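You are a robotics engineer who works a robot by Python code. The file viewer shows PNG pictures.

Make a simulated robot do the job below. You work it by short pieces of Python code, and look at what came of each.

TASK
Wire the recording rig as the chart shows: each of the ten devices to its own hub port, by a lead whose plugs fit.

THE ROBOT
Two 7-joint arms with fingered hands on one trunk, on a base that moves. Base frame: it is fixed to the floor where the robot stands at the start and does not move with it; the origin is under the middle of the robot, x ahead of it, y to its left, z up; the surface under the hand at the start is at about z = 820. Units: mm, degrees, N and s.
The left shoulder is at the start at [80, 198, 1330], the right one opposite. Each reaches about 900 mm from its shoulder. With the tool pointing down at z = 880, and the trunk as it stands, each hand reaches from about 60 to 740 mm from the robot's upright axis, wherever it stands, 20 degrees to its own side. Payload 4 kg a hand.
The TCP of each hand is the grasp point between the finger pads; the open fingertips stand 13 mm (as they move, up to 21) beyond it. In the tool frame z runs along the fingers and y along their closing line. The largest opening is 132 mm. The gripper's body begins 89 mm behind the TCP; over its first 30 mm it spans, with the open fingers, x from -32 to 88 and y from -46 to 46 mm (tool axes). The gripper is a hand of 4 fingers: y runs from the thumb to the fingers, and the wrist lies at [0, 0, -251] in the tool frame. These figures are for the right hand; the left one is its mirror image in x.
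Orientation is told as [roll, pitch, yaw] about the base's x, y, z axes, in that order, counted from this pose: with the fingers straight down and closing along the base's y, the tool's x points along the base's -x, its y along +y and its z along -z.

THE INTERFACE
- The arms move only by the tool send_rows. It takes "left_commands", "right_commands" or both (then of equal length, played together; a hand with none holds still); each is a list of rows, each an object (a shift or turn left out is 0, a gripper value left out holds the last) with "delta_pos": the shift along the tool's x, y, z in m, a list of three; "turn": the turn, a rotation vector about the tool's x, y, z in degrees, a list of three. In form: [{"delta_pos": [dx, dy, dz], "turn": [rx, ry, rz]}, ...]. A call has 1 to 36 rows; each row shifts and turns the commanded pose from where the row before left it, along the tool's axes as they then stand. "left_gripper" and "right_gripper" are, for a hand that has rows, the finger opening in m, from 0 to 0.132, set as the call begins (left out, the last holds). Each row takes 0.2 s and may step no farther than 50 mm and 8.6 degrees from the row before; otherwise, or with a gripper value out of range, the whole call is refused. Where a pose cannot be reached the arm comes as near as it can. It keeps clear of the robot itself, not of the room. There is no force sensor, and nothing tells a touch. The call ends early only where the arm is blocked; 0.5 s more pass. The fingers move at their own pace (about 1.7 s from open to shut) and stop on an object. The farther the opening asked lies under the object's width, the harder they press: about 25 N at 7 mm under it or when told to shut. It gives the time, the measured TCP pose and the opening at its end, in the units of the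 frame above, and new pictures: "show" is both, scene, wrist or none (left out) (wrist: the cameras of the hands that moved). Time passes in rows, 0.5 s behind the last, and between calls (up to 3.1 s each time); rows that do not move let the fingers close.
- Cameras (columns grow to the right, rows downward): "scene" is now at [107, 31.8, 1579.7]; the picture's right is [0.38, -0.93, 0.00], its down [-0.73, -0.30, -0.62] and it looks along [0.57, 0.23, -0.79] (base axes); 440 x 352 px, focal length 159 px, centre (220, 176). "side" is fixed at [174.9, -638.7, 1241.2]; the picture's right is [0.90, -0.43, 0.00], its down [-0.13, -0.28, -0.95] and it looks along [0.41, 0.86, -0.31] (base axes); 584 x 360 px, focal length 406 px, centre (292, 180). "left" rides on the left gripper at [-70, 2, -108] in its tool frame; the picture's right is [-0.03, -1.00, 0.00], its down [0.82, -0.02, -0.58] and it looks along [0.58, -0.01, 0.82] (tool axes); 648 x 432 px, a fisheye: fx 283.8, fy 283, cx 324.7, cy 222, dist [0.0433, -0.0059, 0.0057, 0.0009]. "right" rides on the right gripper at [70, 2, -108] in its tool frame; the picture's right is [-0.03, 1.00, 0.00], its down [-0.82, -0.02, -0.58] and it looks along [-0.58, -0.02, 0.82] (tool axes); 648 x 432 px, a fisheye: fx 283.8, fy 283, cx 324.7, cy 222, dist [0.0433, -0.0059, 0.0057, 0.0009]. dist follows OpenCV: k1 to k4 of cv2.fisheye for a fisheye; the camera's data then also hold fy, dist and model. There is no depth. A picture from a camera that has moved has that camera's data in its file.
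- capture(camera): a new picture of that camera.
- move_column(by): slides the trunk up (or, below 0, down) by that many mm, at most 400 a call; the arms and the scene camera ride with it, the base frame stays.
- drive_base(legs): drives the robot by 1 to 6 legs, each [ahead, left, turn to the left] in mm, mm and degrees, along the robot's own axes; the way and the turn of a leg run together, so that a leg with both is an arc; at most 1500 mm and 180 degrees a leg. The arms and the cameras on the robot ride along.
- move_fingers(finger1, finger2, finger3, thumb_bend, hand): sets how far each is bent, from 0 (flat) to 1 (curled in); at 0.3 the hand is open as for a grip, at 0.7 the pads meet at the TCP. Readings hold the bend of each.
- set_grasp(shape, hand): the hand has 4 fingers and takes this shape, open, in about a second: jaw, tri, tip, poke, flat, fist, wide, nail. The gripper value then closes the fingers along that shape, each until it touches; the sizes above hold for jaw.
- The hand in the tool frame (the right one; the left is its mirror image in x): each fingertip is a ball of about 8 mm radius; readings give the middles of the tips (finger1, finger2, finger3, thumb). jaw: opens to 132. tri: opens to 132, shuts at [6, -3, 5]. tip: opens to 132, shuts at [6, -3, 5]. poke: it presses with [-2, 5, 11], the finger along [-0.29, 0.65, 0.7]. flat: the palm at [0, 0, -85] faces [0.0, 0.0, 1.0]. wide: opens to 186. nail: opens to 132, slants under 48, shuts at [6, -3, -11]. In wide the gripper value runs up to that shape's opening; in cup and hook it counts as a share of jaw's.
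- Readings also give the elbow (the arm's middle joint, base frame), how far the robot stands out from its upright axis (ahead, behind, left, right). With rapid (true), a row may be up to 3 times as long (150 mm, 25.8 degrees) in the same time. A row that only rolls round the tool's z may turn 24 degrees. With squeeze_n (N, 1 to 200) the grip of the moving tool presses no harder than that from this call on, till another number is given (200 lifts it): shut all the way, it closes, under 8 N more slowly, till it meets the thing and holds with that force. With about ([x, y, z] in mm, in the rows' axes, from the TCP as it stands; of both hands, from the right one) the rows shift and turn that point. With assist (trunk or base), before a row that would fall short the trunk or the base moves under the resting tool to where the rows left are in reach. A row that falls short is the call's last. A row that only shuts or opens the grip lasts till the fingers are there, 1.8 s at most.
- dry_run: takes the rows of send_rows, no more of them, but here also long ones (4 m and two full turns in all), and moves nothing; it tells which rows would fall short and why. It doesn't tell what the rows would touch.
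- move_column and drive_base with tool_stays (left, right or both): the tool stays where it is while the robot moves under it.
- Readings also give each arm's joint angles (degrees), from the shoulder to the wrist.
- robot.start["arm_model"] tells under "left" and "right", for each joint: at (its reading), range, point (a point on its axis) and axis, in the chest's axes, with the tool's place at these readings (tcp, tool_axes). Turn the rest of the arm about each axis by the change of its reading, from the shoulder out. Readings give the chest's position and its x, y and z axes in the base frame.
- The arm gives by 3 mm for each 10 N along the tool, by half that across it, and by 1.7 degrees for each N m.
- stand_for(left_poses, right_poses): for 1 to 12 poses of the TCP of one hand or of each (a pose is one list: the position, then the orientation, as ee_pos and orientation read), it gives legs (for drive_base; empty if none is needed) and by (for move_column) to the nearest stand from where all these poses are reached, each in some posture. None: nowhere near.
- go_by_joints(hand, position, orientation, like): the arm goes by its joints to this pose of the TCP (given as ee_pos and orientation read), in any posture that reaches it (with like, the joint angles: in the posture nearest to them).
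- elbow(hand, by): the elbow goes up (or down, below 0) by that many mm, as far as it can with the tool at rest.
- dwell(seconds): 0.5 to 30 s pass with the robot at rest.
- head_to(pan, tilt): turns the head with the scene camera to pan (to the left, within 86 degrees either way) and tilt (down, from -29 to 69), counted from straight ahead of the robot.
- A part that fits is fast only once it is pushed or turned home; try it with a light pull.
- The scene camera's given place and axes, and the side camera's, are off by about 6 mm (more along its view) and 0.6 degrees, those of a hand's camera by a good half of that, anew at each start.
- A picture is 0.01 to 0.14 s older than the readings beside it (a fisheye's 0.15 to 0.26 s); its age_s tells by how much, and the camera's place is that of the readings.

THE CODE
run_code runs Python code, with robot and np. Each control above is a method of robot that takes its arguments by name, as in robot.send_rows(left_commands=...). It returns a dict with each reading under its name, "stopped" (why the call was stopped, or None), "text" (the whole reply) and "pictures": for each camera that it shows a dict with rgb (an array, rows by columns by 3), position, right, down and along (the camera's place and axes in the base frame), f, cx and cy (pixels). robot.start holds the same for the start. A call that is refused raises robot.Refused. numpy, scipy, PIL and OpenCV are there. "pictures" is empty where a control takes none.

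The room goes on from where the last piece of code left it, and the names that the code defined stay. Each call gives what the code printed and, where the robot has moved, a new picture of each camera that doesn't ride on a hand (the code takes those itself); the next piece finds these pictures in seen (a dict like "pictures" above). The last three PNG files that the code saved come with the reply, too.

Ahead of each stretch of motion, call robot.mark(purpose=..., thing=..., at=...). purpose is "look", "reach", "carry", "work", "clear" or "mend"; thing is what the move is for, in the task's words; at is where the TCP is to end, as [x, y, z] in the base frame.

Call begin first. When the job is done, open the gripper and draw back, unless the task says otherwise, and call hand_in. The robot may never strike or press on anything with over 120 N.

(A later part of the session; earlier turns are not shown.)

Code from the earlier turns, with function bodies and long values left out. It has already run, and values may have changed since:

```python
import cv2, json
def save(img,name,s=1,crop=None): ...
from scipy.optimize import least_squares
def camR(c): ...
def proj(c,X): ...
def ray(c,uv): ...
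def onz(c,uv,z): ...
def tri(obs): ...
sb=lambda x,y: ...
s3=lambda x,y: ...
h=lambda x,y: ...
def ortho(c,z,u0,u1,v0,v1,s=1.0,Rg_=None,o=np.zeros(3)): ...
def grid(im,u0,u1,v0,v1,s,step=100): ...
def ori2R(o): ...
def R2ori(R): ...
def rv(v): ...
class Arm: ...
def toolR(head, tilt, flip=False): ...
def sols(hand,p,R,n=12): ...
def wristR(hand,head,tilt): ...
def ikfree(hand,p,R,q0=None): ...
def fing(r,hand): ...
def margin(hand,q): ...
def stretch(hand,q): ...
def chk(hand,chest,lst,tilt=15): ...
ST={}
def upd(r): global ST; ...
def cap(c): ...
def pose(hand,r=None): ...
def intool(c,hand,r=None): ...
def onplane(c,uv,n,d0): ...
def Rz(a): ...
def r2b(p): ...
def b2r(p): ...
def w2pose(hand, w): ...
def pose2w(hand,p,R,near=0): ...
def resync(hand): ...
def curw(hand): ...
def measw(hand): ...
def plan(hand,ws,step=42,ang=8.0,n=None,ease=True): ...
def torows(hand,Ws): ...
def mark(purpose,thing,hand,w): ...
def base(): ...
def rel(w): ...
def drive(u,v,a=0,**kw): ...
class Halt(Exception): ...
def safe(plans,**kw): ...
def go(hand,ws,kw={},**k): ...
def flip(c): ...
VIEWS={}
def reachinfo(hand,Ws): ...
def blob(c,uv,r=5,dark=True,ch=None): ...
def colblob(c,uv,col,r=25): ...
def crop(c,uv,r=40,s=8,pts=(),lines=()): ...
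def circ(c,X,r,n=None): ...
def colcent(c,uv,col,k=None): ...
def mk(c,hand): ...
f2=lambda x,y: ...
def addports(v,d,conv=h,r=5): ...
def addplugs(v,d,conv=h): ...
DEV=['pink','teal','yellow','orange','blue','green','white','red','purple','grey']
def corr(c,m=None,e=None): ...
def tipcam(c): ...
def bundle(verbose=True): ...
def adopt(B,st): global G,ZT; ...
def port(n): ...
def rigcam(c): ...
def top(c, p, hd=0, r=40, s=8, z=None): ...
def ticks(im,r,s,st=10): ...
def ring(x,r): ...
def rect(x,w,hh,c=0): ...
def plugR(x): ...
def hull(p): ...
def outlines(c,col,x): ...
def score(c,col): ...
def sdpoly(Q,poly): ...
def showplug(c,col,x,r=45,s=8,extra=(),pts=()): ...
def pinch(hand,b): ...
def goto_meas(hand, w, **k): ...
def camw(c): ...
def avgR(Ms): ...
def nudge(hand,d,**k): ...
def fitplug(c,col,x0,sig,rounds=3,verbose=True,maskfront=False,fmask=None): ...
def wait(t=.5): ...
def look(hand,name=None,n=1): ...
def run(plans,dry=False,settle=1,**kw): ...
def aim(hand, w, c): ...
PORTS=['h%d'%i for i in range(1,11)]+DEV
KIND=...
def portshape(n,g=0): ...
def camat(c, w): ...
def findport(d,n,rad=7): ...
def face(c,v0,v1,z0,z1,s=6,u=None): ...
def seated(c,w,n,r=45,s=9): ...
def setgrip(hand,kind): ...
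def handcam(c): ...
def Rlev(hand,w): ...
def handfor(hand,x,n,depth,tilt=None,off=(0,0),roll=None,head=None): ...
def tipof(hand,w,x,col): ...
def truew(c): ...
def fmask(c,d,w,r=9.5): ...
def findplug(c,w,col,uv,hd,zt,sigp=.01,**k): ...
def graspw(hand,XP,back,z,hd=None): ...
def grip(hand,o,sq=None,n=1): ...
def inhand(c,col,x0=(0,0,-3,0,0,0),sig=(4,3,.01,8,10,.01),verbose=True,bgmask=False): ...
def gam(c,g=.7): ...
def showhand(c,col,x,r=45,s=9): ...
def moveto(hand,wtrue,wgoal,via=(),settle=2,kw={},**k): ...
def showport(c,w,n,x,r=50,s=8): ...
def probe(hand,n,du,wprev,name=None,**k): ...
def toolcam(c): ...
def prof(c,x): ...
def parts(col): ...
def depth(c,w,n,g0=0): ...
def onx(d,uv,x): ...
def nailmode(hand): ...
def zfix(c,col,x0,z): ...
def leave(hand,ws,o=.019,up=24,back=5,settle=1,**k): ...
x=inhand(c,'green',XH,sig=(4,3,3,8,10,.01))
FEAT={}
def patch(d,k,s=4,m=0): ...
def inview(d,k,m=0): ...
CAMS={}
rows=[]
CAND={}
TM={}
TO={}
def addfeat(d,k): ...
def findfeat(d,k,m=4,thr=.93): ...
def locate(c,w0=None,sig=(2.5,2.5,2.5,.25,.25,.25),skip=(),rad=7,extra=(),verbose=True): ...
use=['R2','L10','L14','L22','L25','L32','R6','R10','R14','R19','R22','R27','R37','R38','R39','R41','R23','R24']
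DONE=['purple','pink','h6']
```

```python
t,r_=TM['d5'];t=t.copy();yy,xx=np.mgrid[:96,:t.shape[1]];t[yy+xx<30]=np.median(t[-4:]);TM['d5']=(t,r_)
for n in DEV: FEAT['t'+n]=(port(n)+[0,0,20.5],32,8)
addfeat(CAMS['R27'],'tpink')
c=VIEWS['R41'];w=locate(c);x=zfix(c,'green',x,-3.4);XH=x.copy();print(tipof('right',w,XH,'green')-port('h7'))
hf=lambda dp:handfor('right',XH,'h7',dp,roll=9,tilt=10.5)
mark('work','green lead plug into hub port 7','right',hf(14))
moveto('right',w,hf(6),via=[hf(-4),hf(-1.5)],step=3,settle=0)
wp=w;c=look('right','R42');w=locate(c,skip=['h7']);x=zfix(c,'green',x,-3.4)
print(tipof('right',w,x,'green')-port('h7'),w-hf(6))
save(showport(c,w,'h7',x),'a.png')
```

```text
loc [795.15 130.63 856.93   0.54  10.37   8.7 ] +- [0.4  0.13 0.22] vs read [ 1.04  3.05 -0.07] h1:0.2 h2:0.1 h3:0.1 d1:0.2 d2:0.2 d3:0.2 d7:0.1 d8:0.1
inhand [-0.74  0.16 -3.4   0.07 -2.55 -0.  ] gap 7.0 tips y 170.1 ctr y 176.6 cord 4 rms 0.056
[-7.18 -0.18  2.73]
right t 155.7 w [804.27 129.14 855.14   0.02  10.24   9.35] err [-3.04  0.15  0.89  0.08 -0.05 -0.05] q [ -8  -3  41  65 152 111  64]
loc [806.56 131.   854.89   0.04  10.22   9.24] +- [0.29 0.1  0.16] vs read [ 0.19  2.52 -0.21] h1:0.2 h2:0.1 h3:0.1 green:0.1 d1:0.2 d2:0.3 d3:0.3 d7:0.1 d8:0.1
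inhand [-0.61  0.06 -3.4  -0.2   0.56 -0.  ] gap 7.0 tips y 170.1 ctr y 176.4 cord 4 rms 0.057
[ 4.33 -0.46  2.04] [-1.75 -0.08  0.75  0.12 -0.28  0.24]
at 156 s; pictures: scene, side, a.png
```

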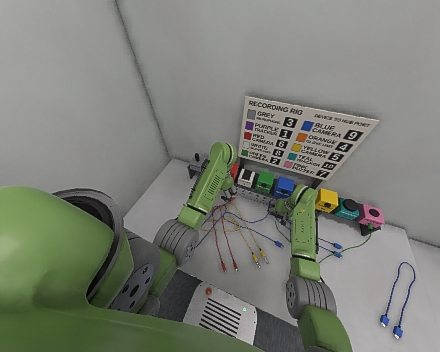

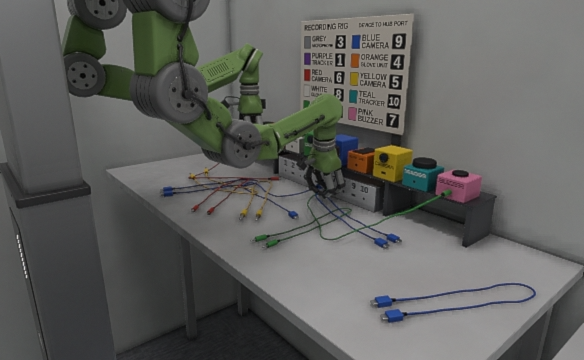

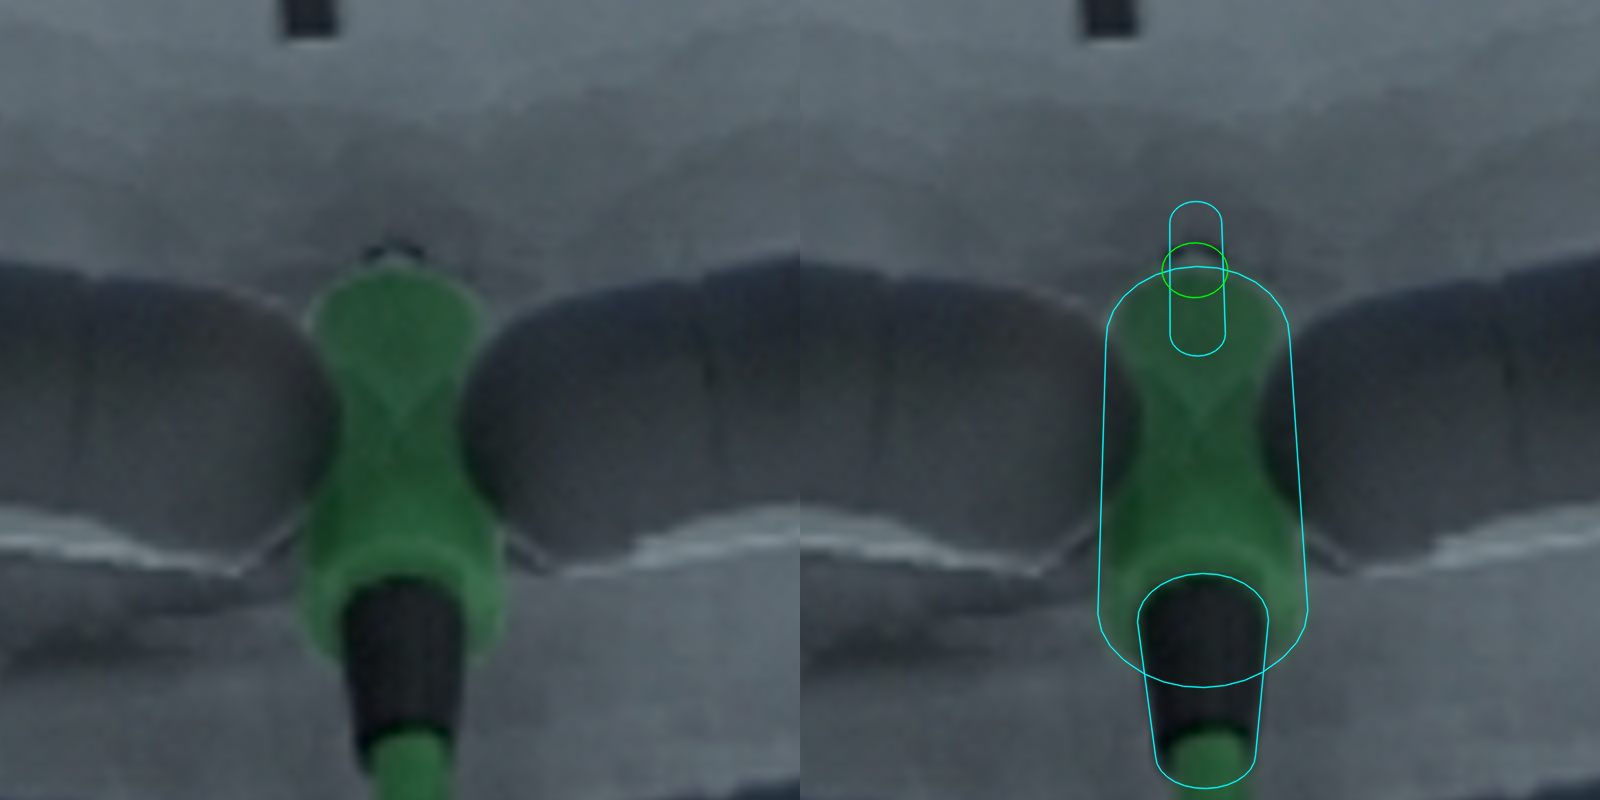

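```python
go('right',[curw('right')+[8,0,0,0,0,0]],step=2.5,kw=dict(settle=0));fing(ST,'right')
wp=w;c=look('right','R43');w=locate(c,skip=['h7']);depth(c,w,'h7',5);print(w-wp,w-curw('right'))
save(seated(c,w,'h7'),'a.png')
```

```text
right t 156.9 w [808.07 128.8  855.55   0.17   9.93   9.36] err [-7.25 -0.19  1.3   0.24 -0.36 -0.04] q [ -8  -2  40  63 152 110  64]
right nail 2.0 [0.75, 0.73, 0.73, 0.87] [[18.3, 9.0, -11.5], [-18.7, 11.5, -11.8], [-18.1, -11.3, -10.1], [19.2, -8.3, -11.2]] None
loc [810.1  131.06 853.88   0.02  10.02   9.38] +- [0.29 0.1  0.15] vs read [-0.34  1.1   0.39] h1:0.2 h2:0.1 h3:0.1 green:0.1 d1:0.2 d2:0.3 d3:0.3 d7:0.2 d8:0.1
h7 front face off [-6.92 -0.27  0.81] x [-1.39  0.05 -3.21  0.09  1.98 -9.68] gap 7.3
[ 3.54  0.06 -1.01 -0.03 -0.2   0.14] [-5.21  2.07 -0.37  0.08 -0.27 -0.01]
at 157 s; pictures: scene, side, a.png
```

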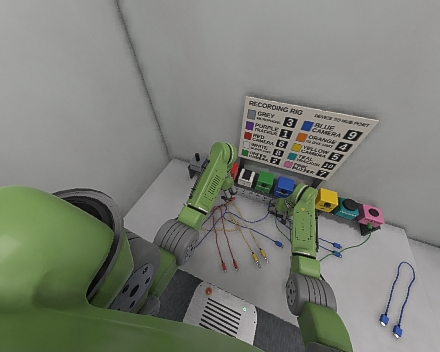

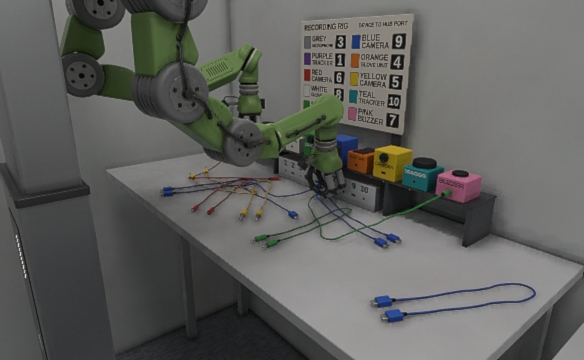

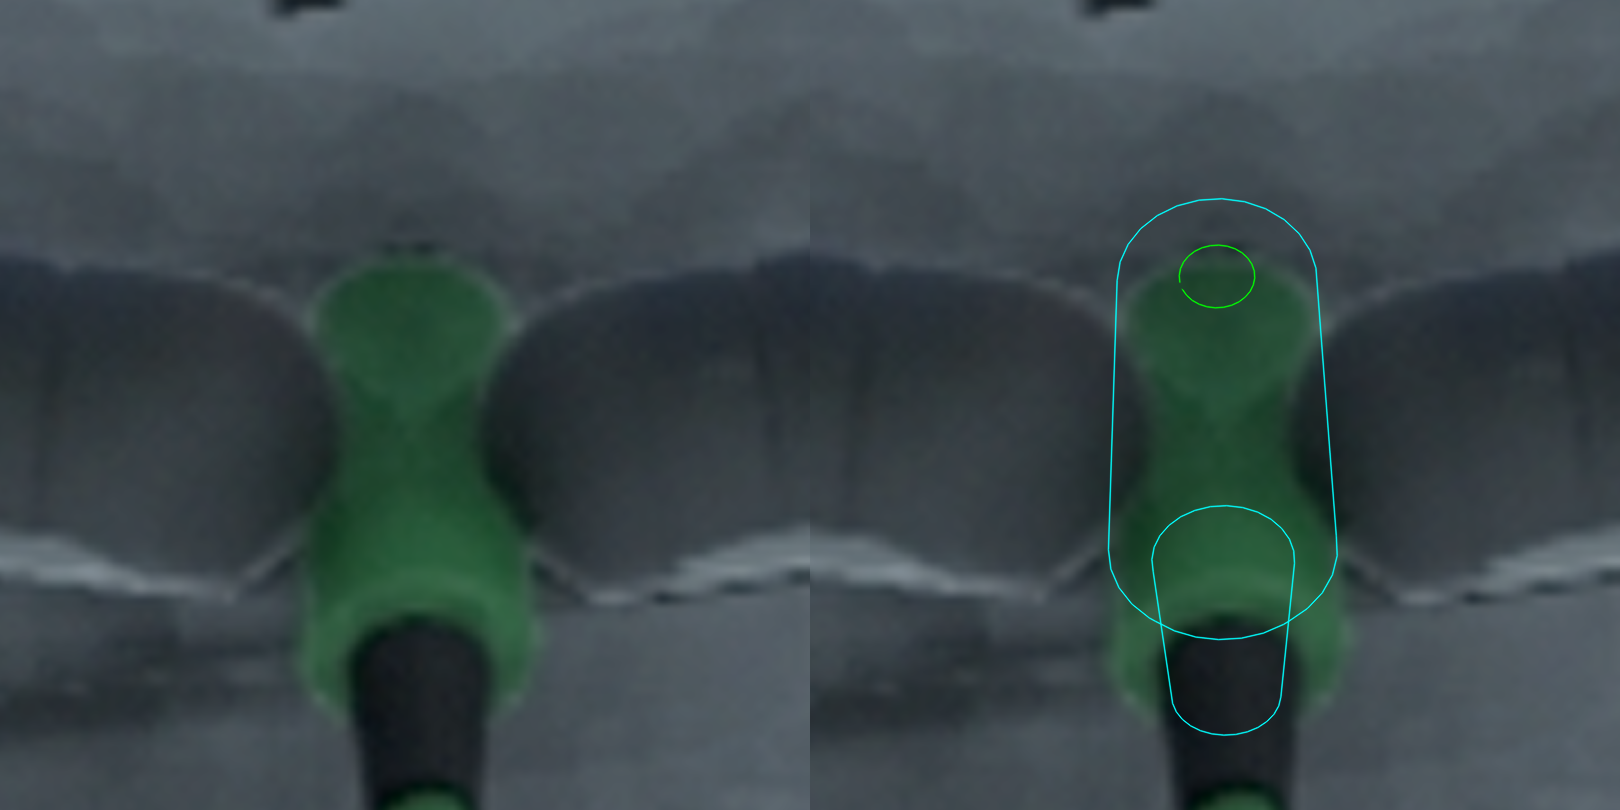

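```python
go('right',[curw('right')+[8,0,0.3,0,0,0]],step=2.5,kw=dict(settle=1));fing(ST,'right')
wp=w;c=look('right','R44');w=locate(c,skip=['h7']);depth(c,w,'h7',1);print(w-wp,w-curw('right'))
save(seated(c,w,'h7'),'a.png')
```

```text
right t 158.2 w [814.03 130.15 853.09   0.17  10.03   9.26] err [-9.29  1.16 -1.46  0.23 -0.26 -0.14] q [ -8   0  39  62 152 110  64]
right nail 2.0 [0.75, 0.73, 0.73, 0.87] [[18.3, 9.0, -11.5], [-18.1, 10.9, -12.1], [-18.1, -11.3, -10.1], [19.2, -8.3, -11.2]] None
loc [816.97 131.74 853.13  -0.07  10.08   9.42] +- [0.12 0.19 0.12] vs read [ 0.87  2.11 -0.33] h1:0.2 h2:0.1 h3:0.2 h10:0.1 green:0.1 d1:0.2 d2:0.3 d3:0.3 d4:0.3
h7 front face off [-1.02 -0.14  0.77] x [-2.33 -0.39 -2.26  0.23  1.38 -8.13] gap 7.4
[ 6.87  0.68 -0.75 -0.09  0.05  0.04] [-6.35  2.75 -1.42 -0.   -0.21  0.03]
at 158 s; pictures: scene, side, a.png
```

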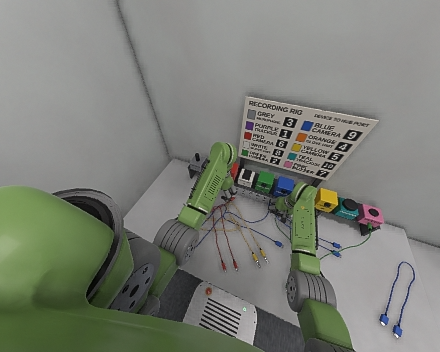

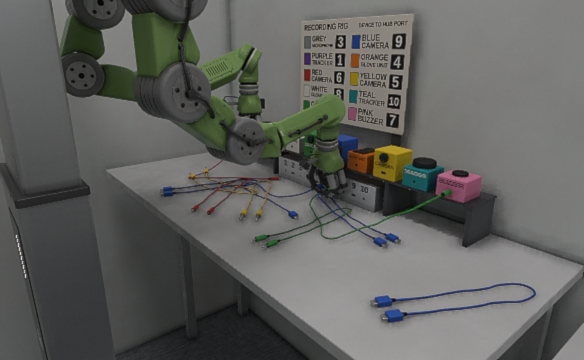

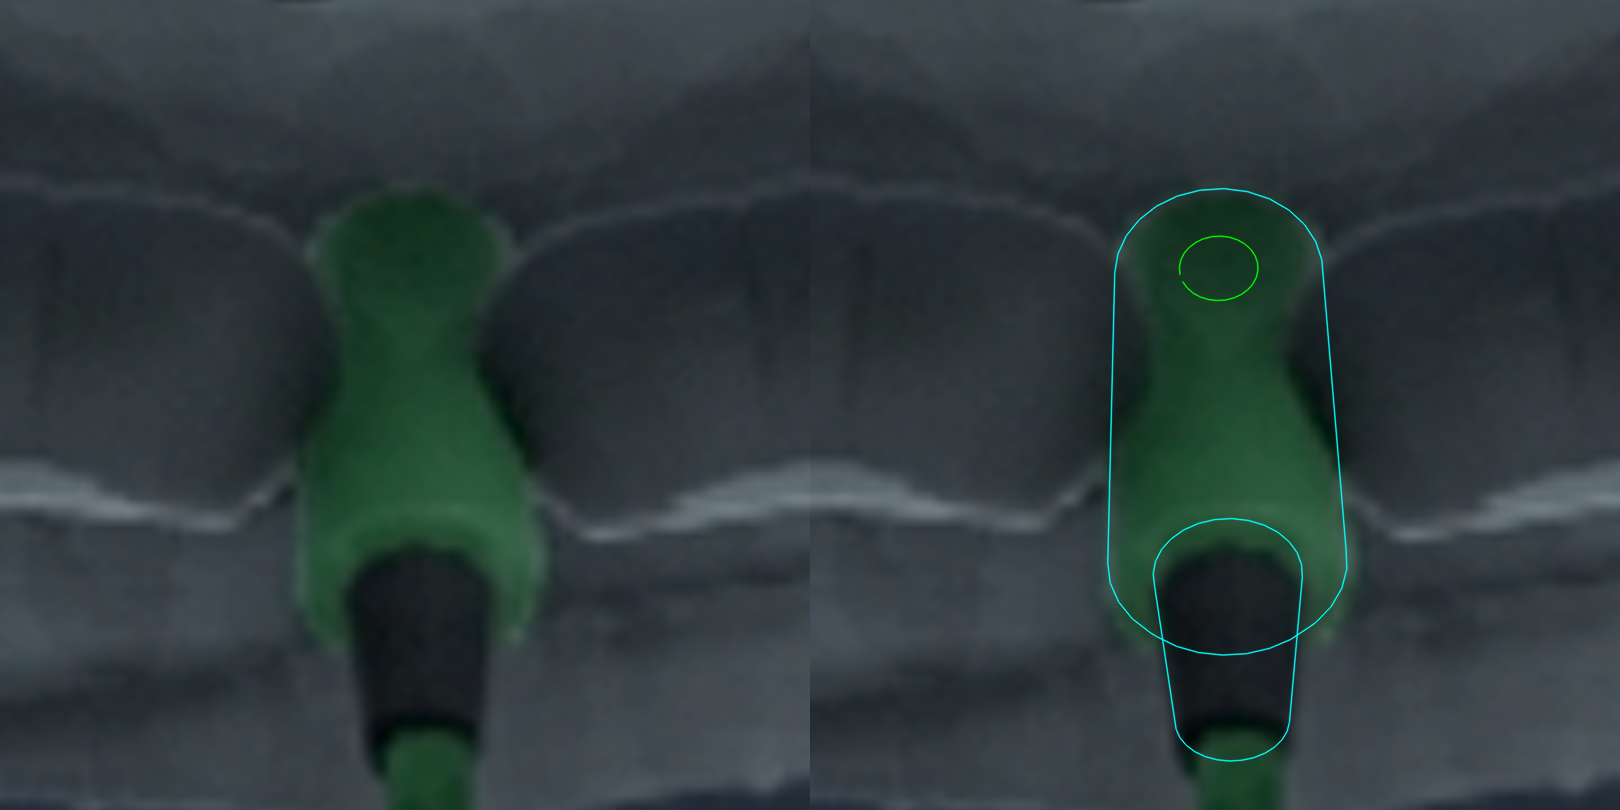

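```python
w0=curw('right')
safe({'right':np.array([w0+[1.5,-.3,1.6,0,0,0]]*2)},settle=0)
wp=w;c=look('right','R45');w=locate(c,skip=['h7']);depth(c,w,'h7',0);print(w-wp,w-curw('right'));a1=seated(c,w,'h7',45,6)
w0=curw('right');df=w0[0]-w[0]+.6
go('right',[w0+[-df-2,.3,-1.6,0,0,0]],step=5,kw=dict(settle=0))
wp=w;c=look('right','R46');w=locate(c,skip=['h7']);depth(c,w,'h7',0);print(w-wp,w-curw('right'))
save(np.vstack([a1,seated(c,w,'h7',45,6)]),'a.png');save(gam(c)['rgb'],'b.png',2)
```

```text
right t 158.7 w [814.09 130.05 853.2   -0.05   9.73   9.46] err [-10.73   1.36  -2.95   0.02  -0.56   0.07] q [ -8   0  39  62 152 110  64]
loc [816.97 131.78 853.2   -0.1    9.89   9.44] +- [0.11 0.11 0.09] vs read [ 0.37  1.74 -1.93] h1:0.2 h2:0.1 h3:0.2 h10:0.1 green:0.1 d1:0.3 d2:0.3 d3:0.3 d4:0.3 d7:0.0
h7 front face off [-0.88 -0.12  0.68] x [-2.19 -0.4  -2.36  0.05  1.27 -8.09] gap 7.4
[ 0.    0.04  0.07 -0.03 -0.18  0.01] [-7.85  3.09 -2.95 -0.04 -0.4   0.04]
right t 159.6 w [813.91 129.94 853.67  -0.18  10.34   9.25] err [-0.46  0.95 -0.88 -0.12  0.05 -0.15] q [ -8  -1  40  63 152 110  64]
loc [816.96 131.76 853.6   -0.11  10.39   9.24] +- [0.12 0.19 0.12] vs read [ 2.22  1.59 -0.85] h1:0.3 h2:0.1 h3:0.1 h10:0.1 green:0.1 d1:0.1 d2:0.2 d3:0.3 d4:0.4
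h7 front face off [-0.3  -0.2   0.56] x [-1.64 -0.51 -2.75 -0.    0.23 -8.65] gap 7.3
[-0.01 -0.02  0.4  -0.01  0.5  -0.2 ] [ 2.59  2.77 -0.95 -0.04  0.1  -0.16]
at 160 s; pictures: scene, side, a.png, b.png
```

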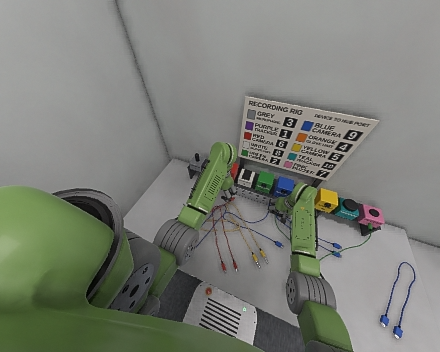

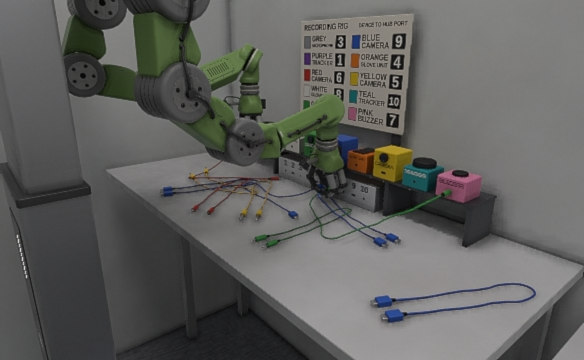

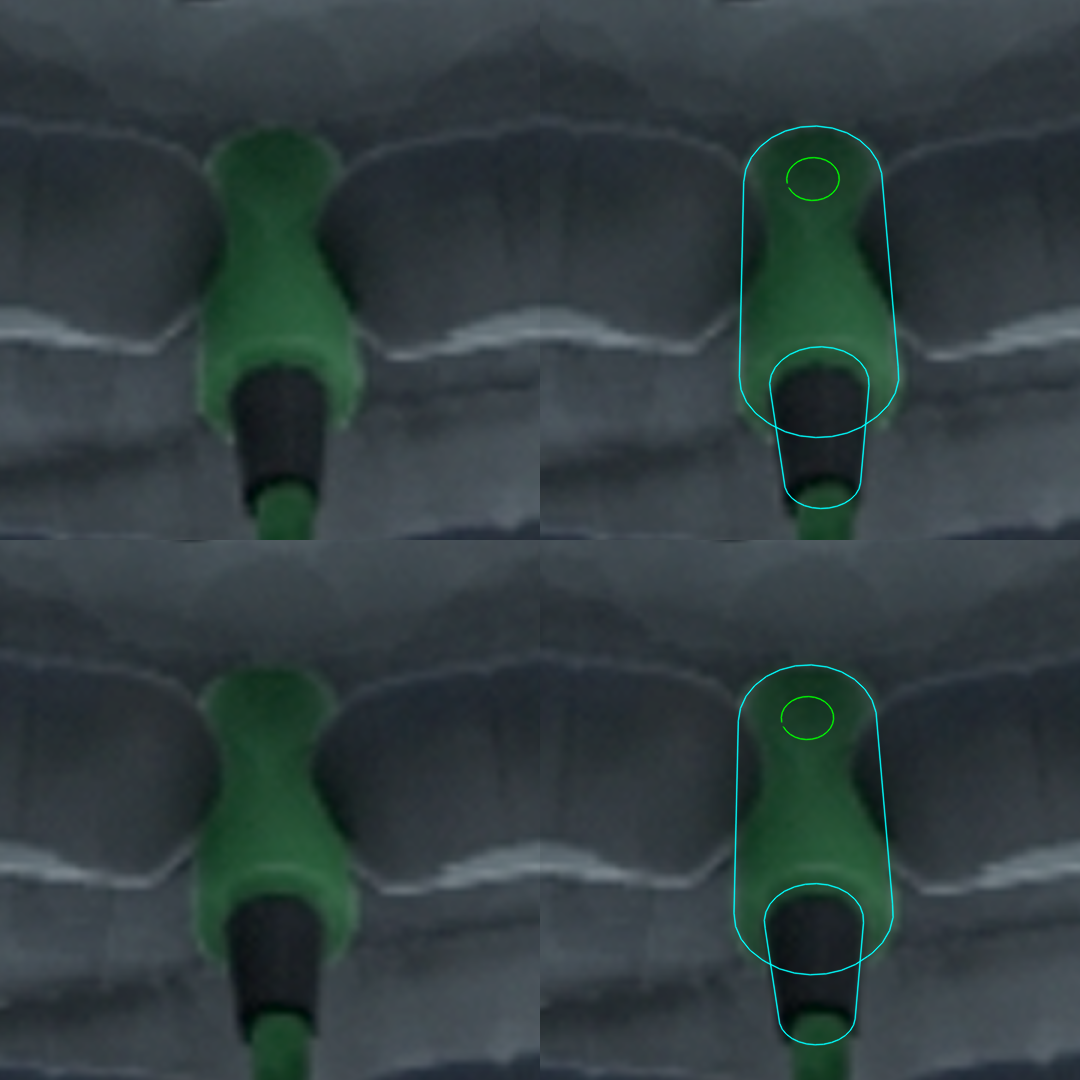

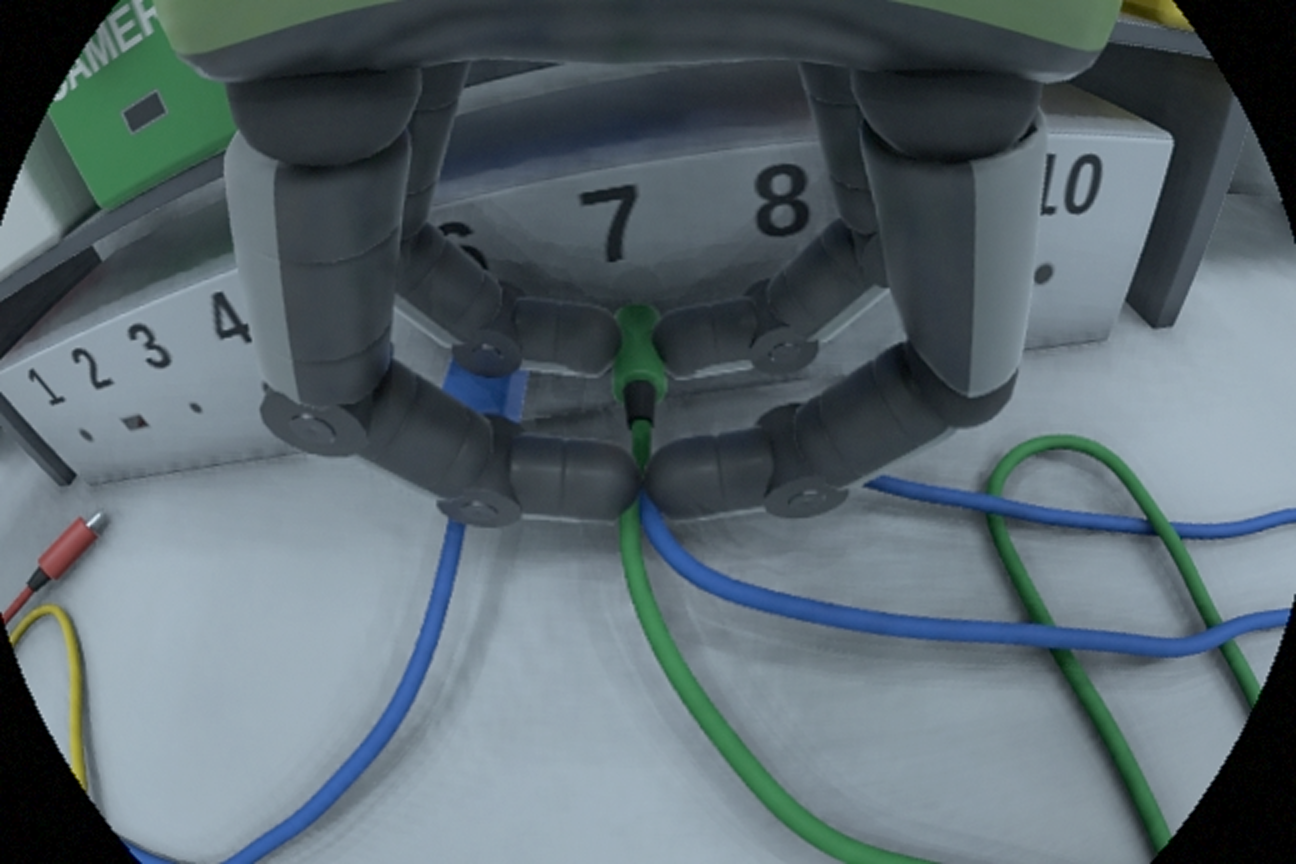

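```python
DONE.append('h7')
e=np.array([.6,2.0,0,0,0,0])
wg=np.r_[port('h6')+[-3-13-6,-.5,0.2],0,8,-12]
P,kw=leave('right',[wg-e+[0,-3,24,0,0,3]],o=.025,up=20,back=4,settle=0,step=25)
robot.mark(purpose='reach',thing='blue lead plug in hub port 6',at=w2pose('right',wg)[0].round().tolist())
safe({'right':P},**kw);fing(ST,'right')
c=look('right','R47');w=locate(c);print(w-curw('right'))
save(gam(c)['rgb'],'b.png',2)
```

```text
right t 162.3 w [805.81 166.49 874.36  -0.15   8.1   -9.11] err [-0.31  2.19 -0.61 -0.15  0.1  -0.11] q [-21   4  43  55 127 121  68]
right nail 25.3 [0.68, 0.67, 0.67, 0.52] [[17.8, 19.4, -11.3], [-17.3, 21.1, -10.4], [-18.4, -21.5, -11.0], [18.8, -20.6, -10.7]] None
loc [808.07 166.99 873.81  -0.26   8.15  -9.11] +- [0.08 0.1  0.09] vs read [ 1.93  0.23 -0.64] h1:0.1 h2:0.1 h4:0.2 h8:0.1 yellow:0.1 orange:0.1 d2:0.2 d6:0.2
[ 1.95  2.69 -1.15 -0.26  0.15 -0.11]
at 162 s; pictures: scene, side, b.png
```

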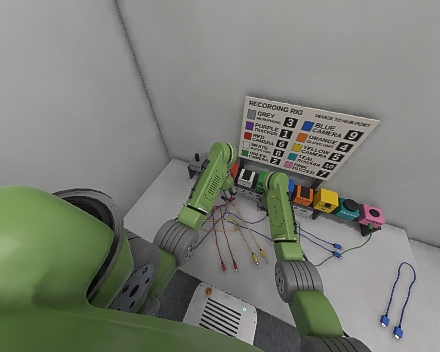

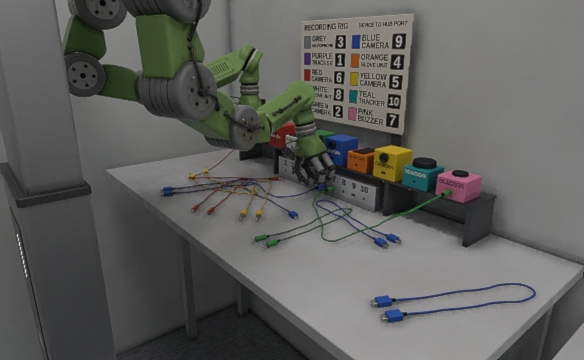

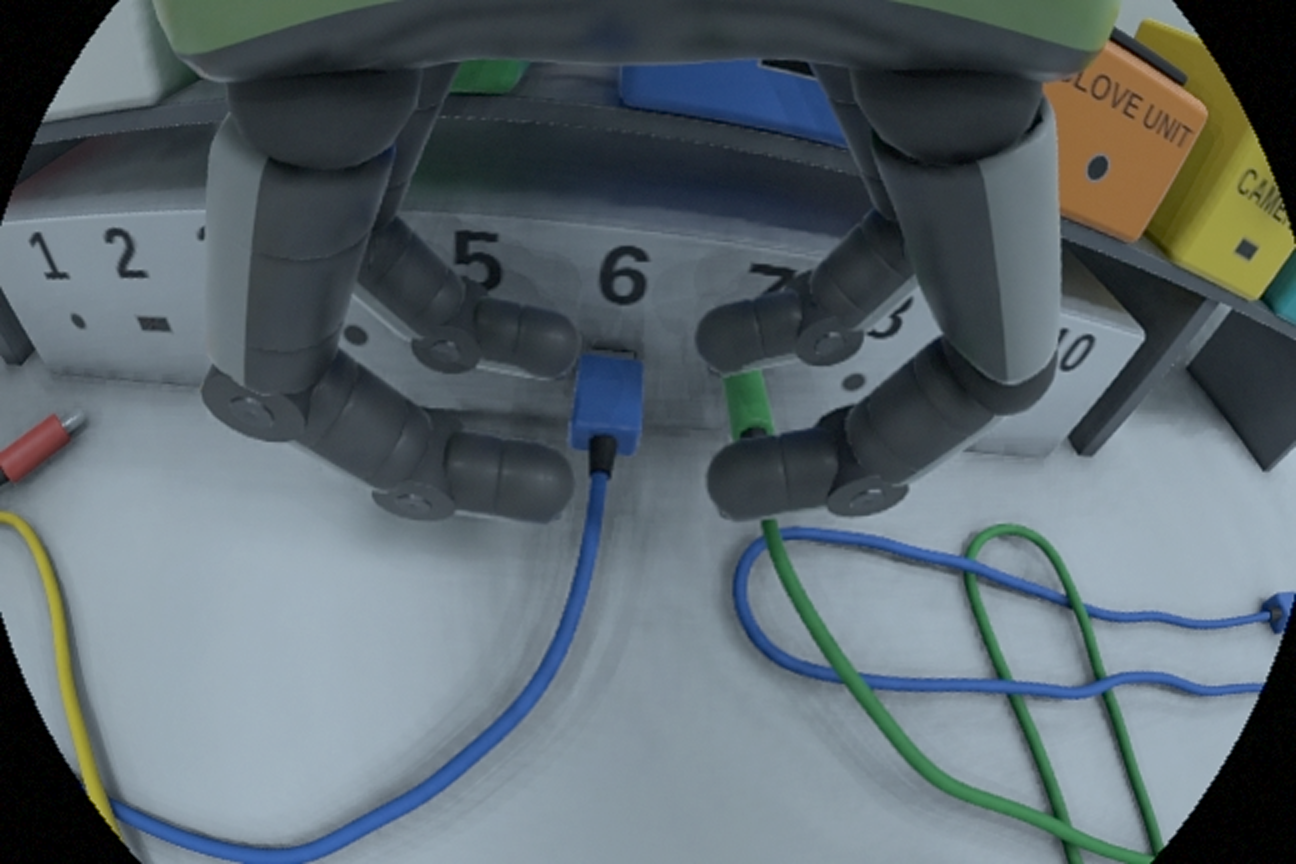

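```python
w_=w+[0,0,.6,0,0,0]
moveto('right',w_,wg,via=[wg+[0,0,14,0,0,1]],step=10,settle=0)
grip('right',0,200)
c=look('right','R48');w=locate(c);depth(c,w,'h6',3);print(w-wg,w-curw('right'));a1=seated(c,w,'h6',45,6)
mark('work','blue lead plug into hub port 6','right',wg+[3,0,0,0,0,0])
go('right',[curw('right')+[10.5,0,1.2,0,0,0]],step=3,kw=dict(settle=1));fing(ST,'right')
wp=w;c=look('right','R49');w=locate(c);depth(c,w,'h6',1);print(w-wp,w-curw('right'))
save(np.vstack([a1,seated(c,w,'h6',45,6)]),'a.png')
```

```text
right t 163.5 w [803.54 167.2  851.18   0.26   7.57 -12.  ] err [-1.22  0.6  -0.33 -0.01 -0.28 -0.1 ] q [-23   6  39  53 126 118  71]
right t 165.2 w [803.33 166.83 851.11   0.23   7.67 -11.99] err [-1.44  0.23 -0.4  -0.03 -0.18 -0.1 ] q [-23   6  39  53 126 118  71]
right nail 4.2 [0.74, 0.7, 0.71, 0.62] [[18.1, 7.4, -9.7], [-18.2, 17.2, -11.2], [-17.8, -15.4, -10.1], [18.7, -8.4, -9.7]] None
loc [806.19 168.46 850.8    0.17   7.81 -11.98] +- [0.08 0.1  0.08] vs read [ 0.9   0.15 -0.3 ] h1:0.1 h2:0.1 h3:0.1 h8:0.1 h10:0.2 orange:0.2 d5:0.7 d6:0.2 d10:0.3
h6 front face off [-6.81 -0.22  1.09] x [ 2.76  0.47  0.26  1.59  4.62 10.09] gap 21.0
[-0.53 -0.84 -0.16  0.17 -0.19  0.02] [ 1.42  1.86 -0.71 -0.09 -0.04 -0.08]
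right t 167.3 w [805.66 167.15 850.65   0.24   7.76 -11.79] err [-9.61  0.55 -2.07 -0.02 -0.08  0.1 ] q [-22   8  38  52 127 116  71]
right nail 3.0 [0.76, 0.72, 0.72, 0.61] [[17.9, 4.9, -9.8], [-17.5, 15.9, -12.0], [-17.7, -14.1, -12.0], [19.3, -7.8, -9.9]] None
loc [808.39 168.56 850.05   0.24   7.73 -11.77] +- [0.09 0.11 0.08] vs read [ 1.59 -0.41  0.06] h1:0.2 h2:0.1 h3:0.1 h10:0.2 orange:0.1 d3:0.4 d5:0.8 d6:0.2 d10:0.2
h6 front face off [-5.83 -0.32  1.13] x [1.54 0.27 0.97 0.89 4.74 8.34] gap 15.8
[ 2.21  0.1  -0.75  0.08 -0.08  0.21] [-6.87  1.95 -2.67 -0.02 -0.12  0.13]
at 167 s; pictures: scene, side, a.png
```

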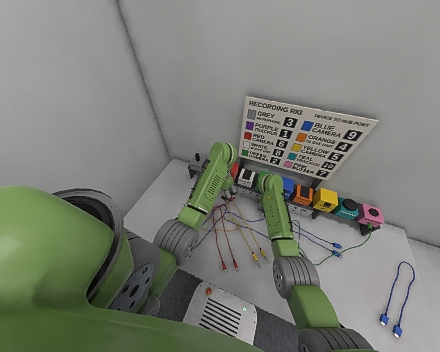

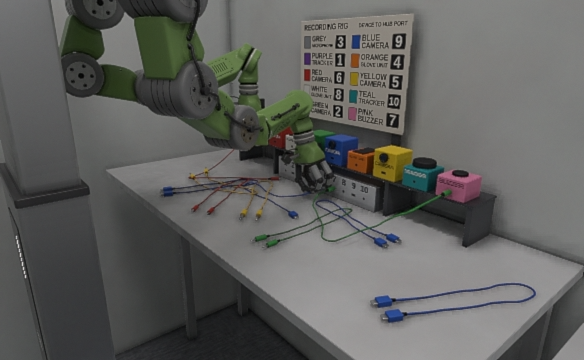

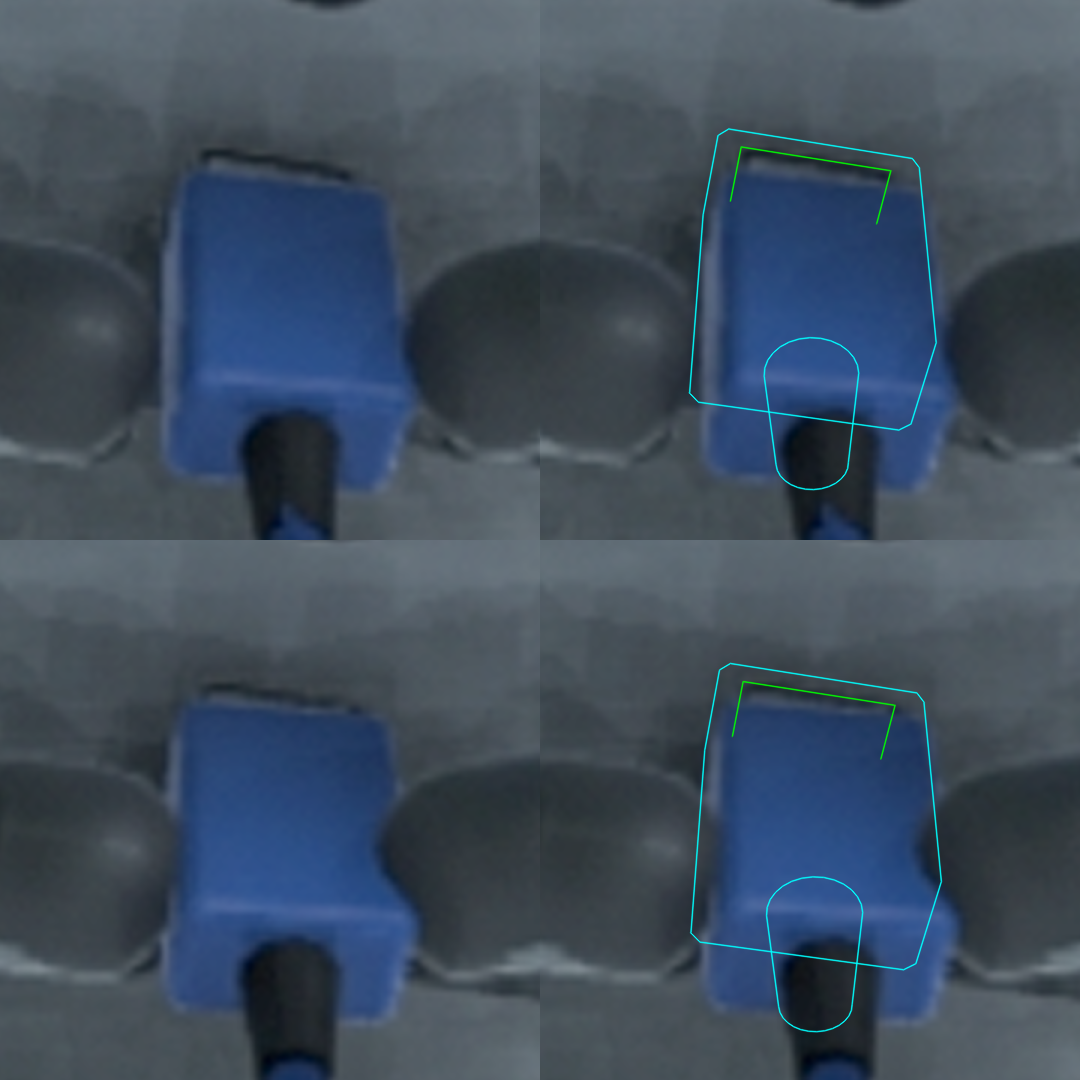

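```python
def portfit(c,w,n,g0=3,p0=0,h0=0):
    # plug pose with its axis through the port's mouth: gap, yaw, pitch, roll
    d=camat(c,w);col=KIND[n];x=np.r_[port(n)-[13+g0,0,0],h0,p0,0]
    for it in range(3):
        x=fitplug(d,col,x,[4,2,.01,6,6,4 if col=='blue' else .01],rounds=2,verbose=False,fmask=fmask(c,d,w,8.5))
        a=plugR(x)[:,0];t=(G[1]-x[0])/a[0];off=x[:3]+a*t-port(n)
        r_=x[:3]-d['position'];x[:3]-=r_*off[2]/(r_[2]-r_[0]*a[2]/a[0])
    print(n,'gap %.1f'%(t-13),'off',off[1:].round(2),'yaw,pitch,roll',x[3:].round(1));return x
ims=[]
for nm in ['R24','R41','R47','R48','R49']:
    c_=VIEWS[nm];w_=locate(c_,verbose=False)
    if nm=='R41': continue
    X_=portfit(c_,w_,'h6',4);ps=portshape('h6');ims.append(showplug(gam(camat(c_,w_)),'blue',X_,40,5,extra=[(proj(camat(c_,w_),np.r_[ps,ps[:1]]),(0,255,0))]))
save(np.vstack([np.hstack(ims[:2]),np.hstack(ims[2:])]),'a.png');save(gam(c)['rgb'],'b.png',2)
```

```text
h6 gap 2.9 off [-0.11  0.02] yaw,pitch,roll [ 2.4 -0.1 -0.4]
h6 gap 4.3 off [0.28 0.08] yaw,pitch,roll [-3.   6.7  0.8]
h6 gap 4.6 off [-0.12  0.08] yaw,pitch,roll [ 3.5  5.3 -0.8]
h6 gap 3.6 off [-0.35  0.08] yaw,pitch,roll [ 2.8  5.7 -2.9]
at 167 s; pictures: a.png, b.png
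```

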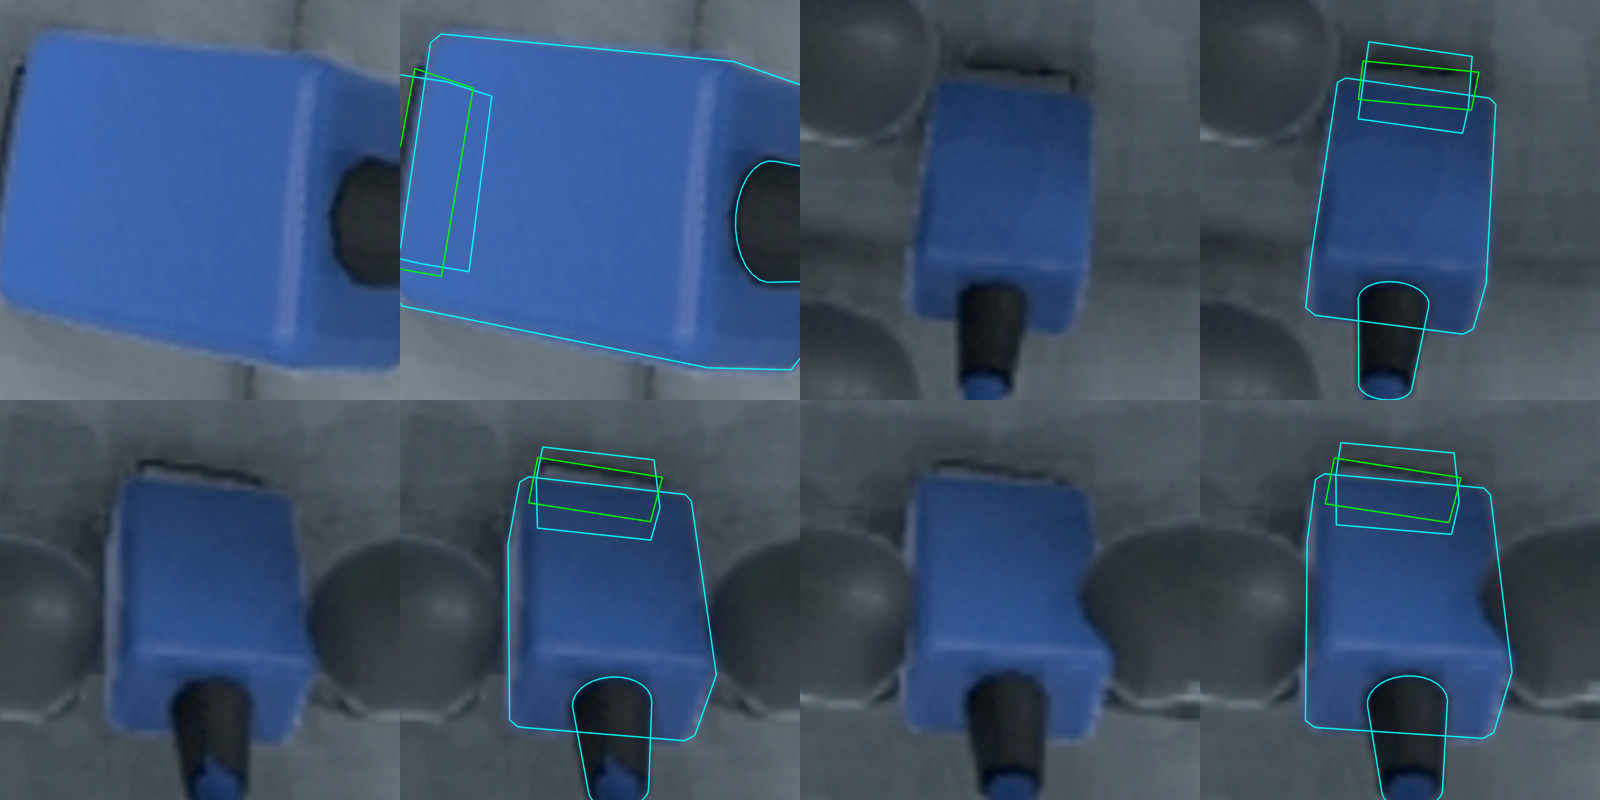

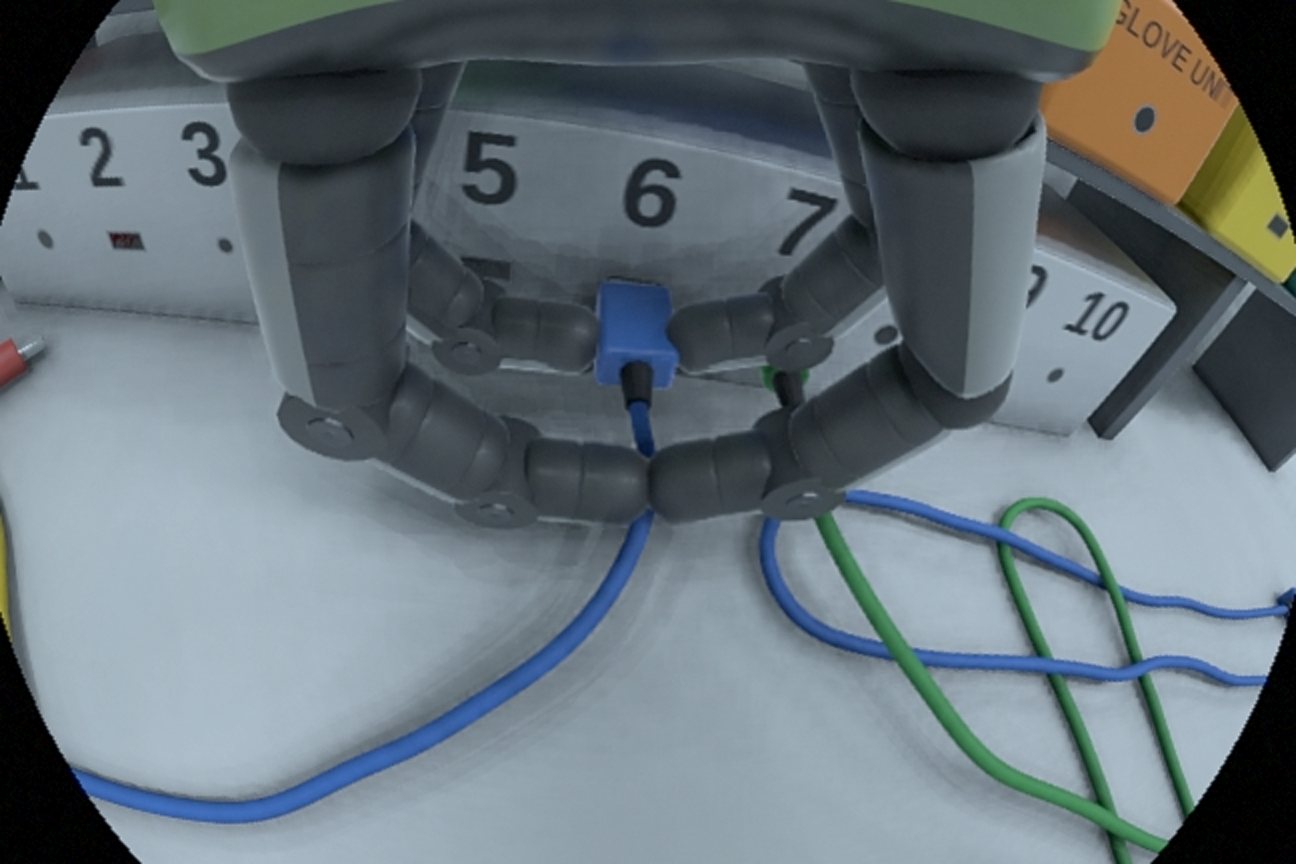

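```python
w=locate(c,verbose=False)
w0=curw('right');go('right',[w0+[-6.5,.9,.8,0,0,1.5]],step=3,kw=dict(settle=1));fing(ST,'right')
wp=w;c=look('right','R50');w=locate(c);X_=portfit(c,w,'h6',4);print(w-wp,w-curw('right'))
save(showplug(gam(camat(c,w)),'blue',X_,45,8,extra=[(proj(camat(c,w),np.r_[ps,ps[:1]]),(0,255,0))]),'a.png')
```

```text
right t 168.4 w [805.42 167.   850.89   0.28   8.03 -10.4 ] err [-3.34 -0.5  -2.63  0.02  0.19 -0.  ] q [-22   6  39  54 128 117  71]
right nail 3.2 [0.76, 0.71, 0.72, 0.61] [[17.9, 4.9, -9.8], [-17.5, 15.9, -12.0], [-17.7, -14.1, -12.0], [19.3, -7.8, -9.9]] None
loc [808.12 168.63 850.85   0.26   8.05 -10.55] +- [0.09 0.11 0.08] vs read [ 0.63  0.51 -0.19] h1:0.1 h2:0.1 h3:0.0 h10:0.2 orange:0.2 d3:0.3 d5:0.8 d6:0.2 d10:0.3
h6 gap 3.4 off [-0.24  0.05] yaw,pitch,roll [ 2.8  4.2 -2.8]
[-0.27  0.07  0.8   0.01  0.32  1.21] [-0.64  1.13 -2.67 -0.    0.21 -0.16]
at 168 s; pictures: scene, side, a.png
```

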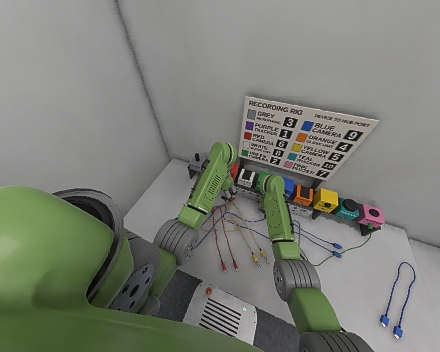

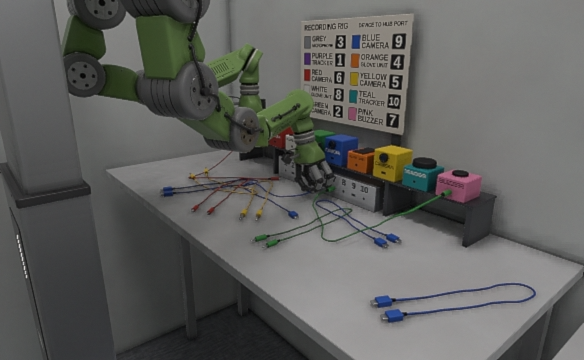

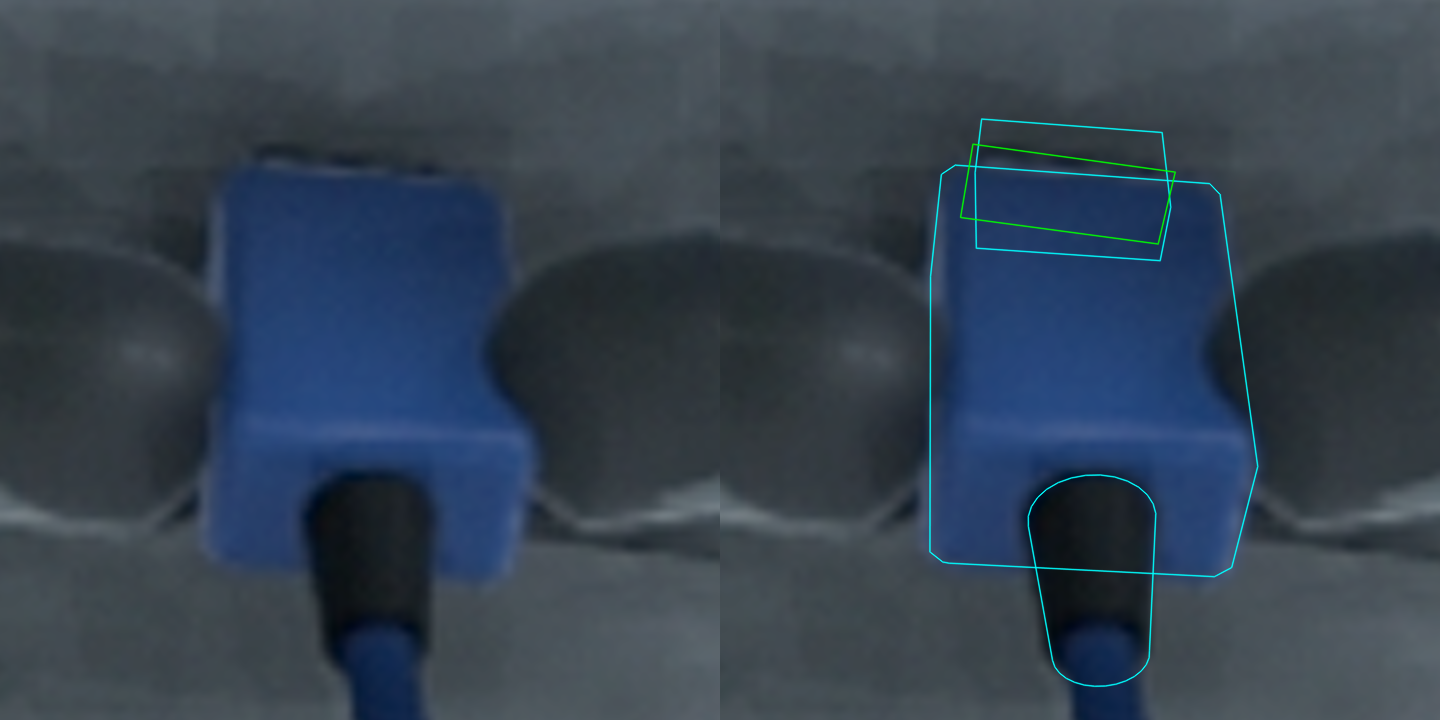

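```python
w0=curw('right');go('right',[w0+[0,.8,.4,-2.3,-1,2.5],w0+[8,.8,.8,-2.3,-1,2.5]],step=3,ang=2,kw=dict(settle=1));fing(ST,'right')
wp=w;c=look('right','R51');w=locate(c);X_=portfit(c,w,'h6',3);print(w-wp,w-curw('right'))
save(showplug(gam(camat(c,w)),'blue',X_,45,8,extra=[(proj(camat(c,w),np.r_[ps,ps[:1]]),(0,255,0))]),'a.png')
```

```text
right t 170.0 w [808.36 168.99 853.12  -2.4    6.77  -7.95] err [-8.4   0.69 -1.2  -0.36 -0.08 -0.05] q [-21   8  38  53 131 117  72]
right nail 2.8 [0.76, 0.72, 0.73, 0.61] [[17.9, 4.9, -9.8], [-17.8, 15.2, -11.4], [-17.3, -13.2, -11.7], [19.3, -7.8, -9.9]] None
loc [810.21 170.21 851.67  -2.45   6.84  -7.96] +- [0.09 0.12 0.08] vs read [ 0.08  0.84 -0.8 ] h1:0.1 h2:0.1 h3:0.1 h10:0.2 orange:0.1 d3:0.4 d6:0.1 d10:0.3
h6 gap 1.9 off [0.26 0.02] yaw,pitch,roll [-0.9  2.1 -2. ]
[ 2.09  1.58  0.82 -2.71 -1.21  2.59] [-6.56  1.91 -2.65 -0.41 -0.   -0.07]
at 170 s; pictures: scene, side, a.png
```

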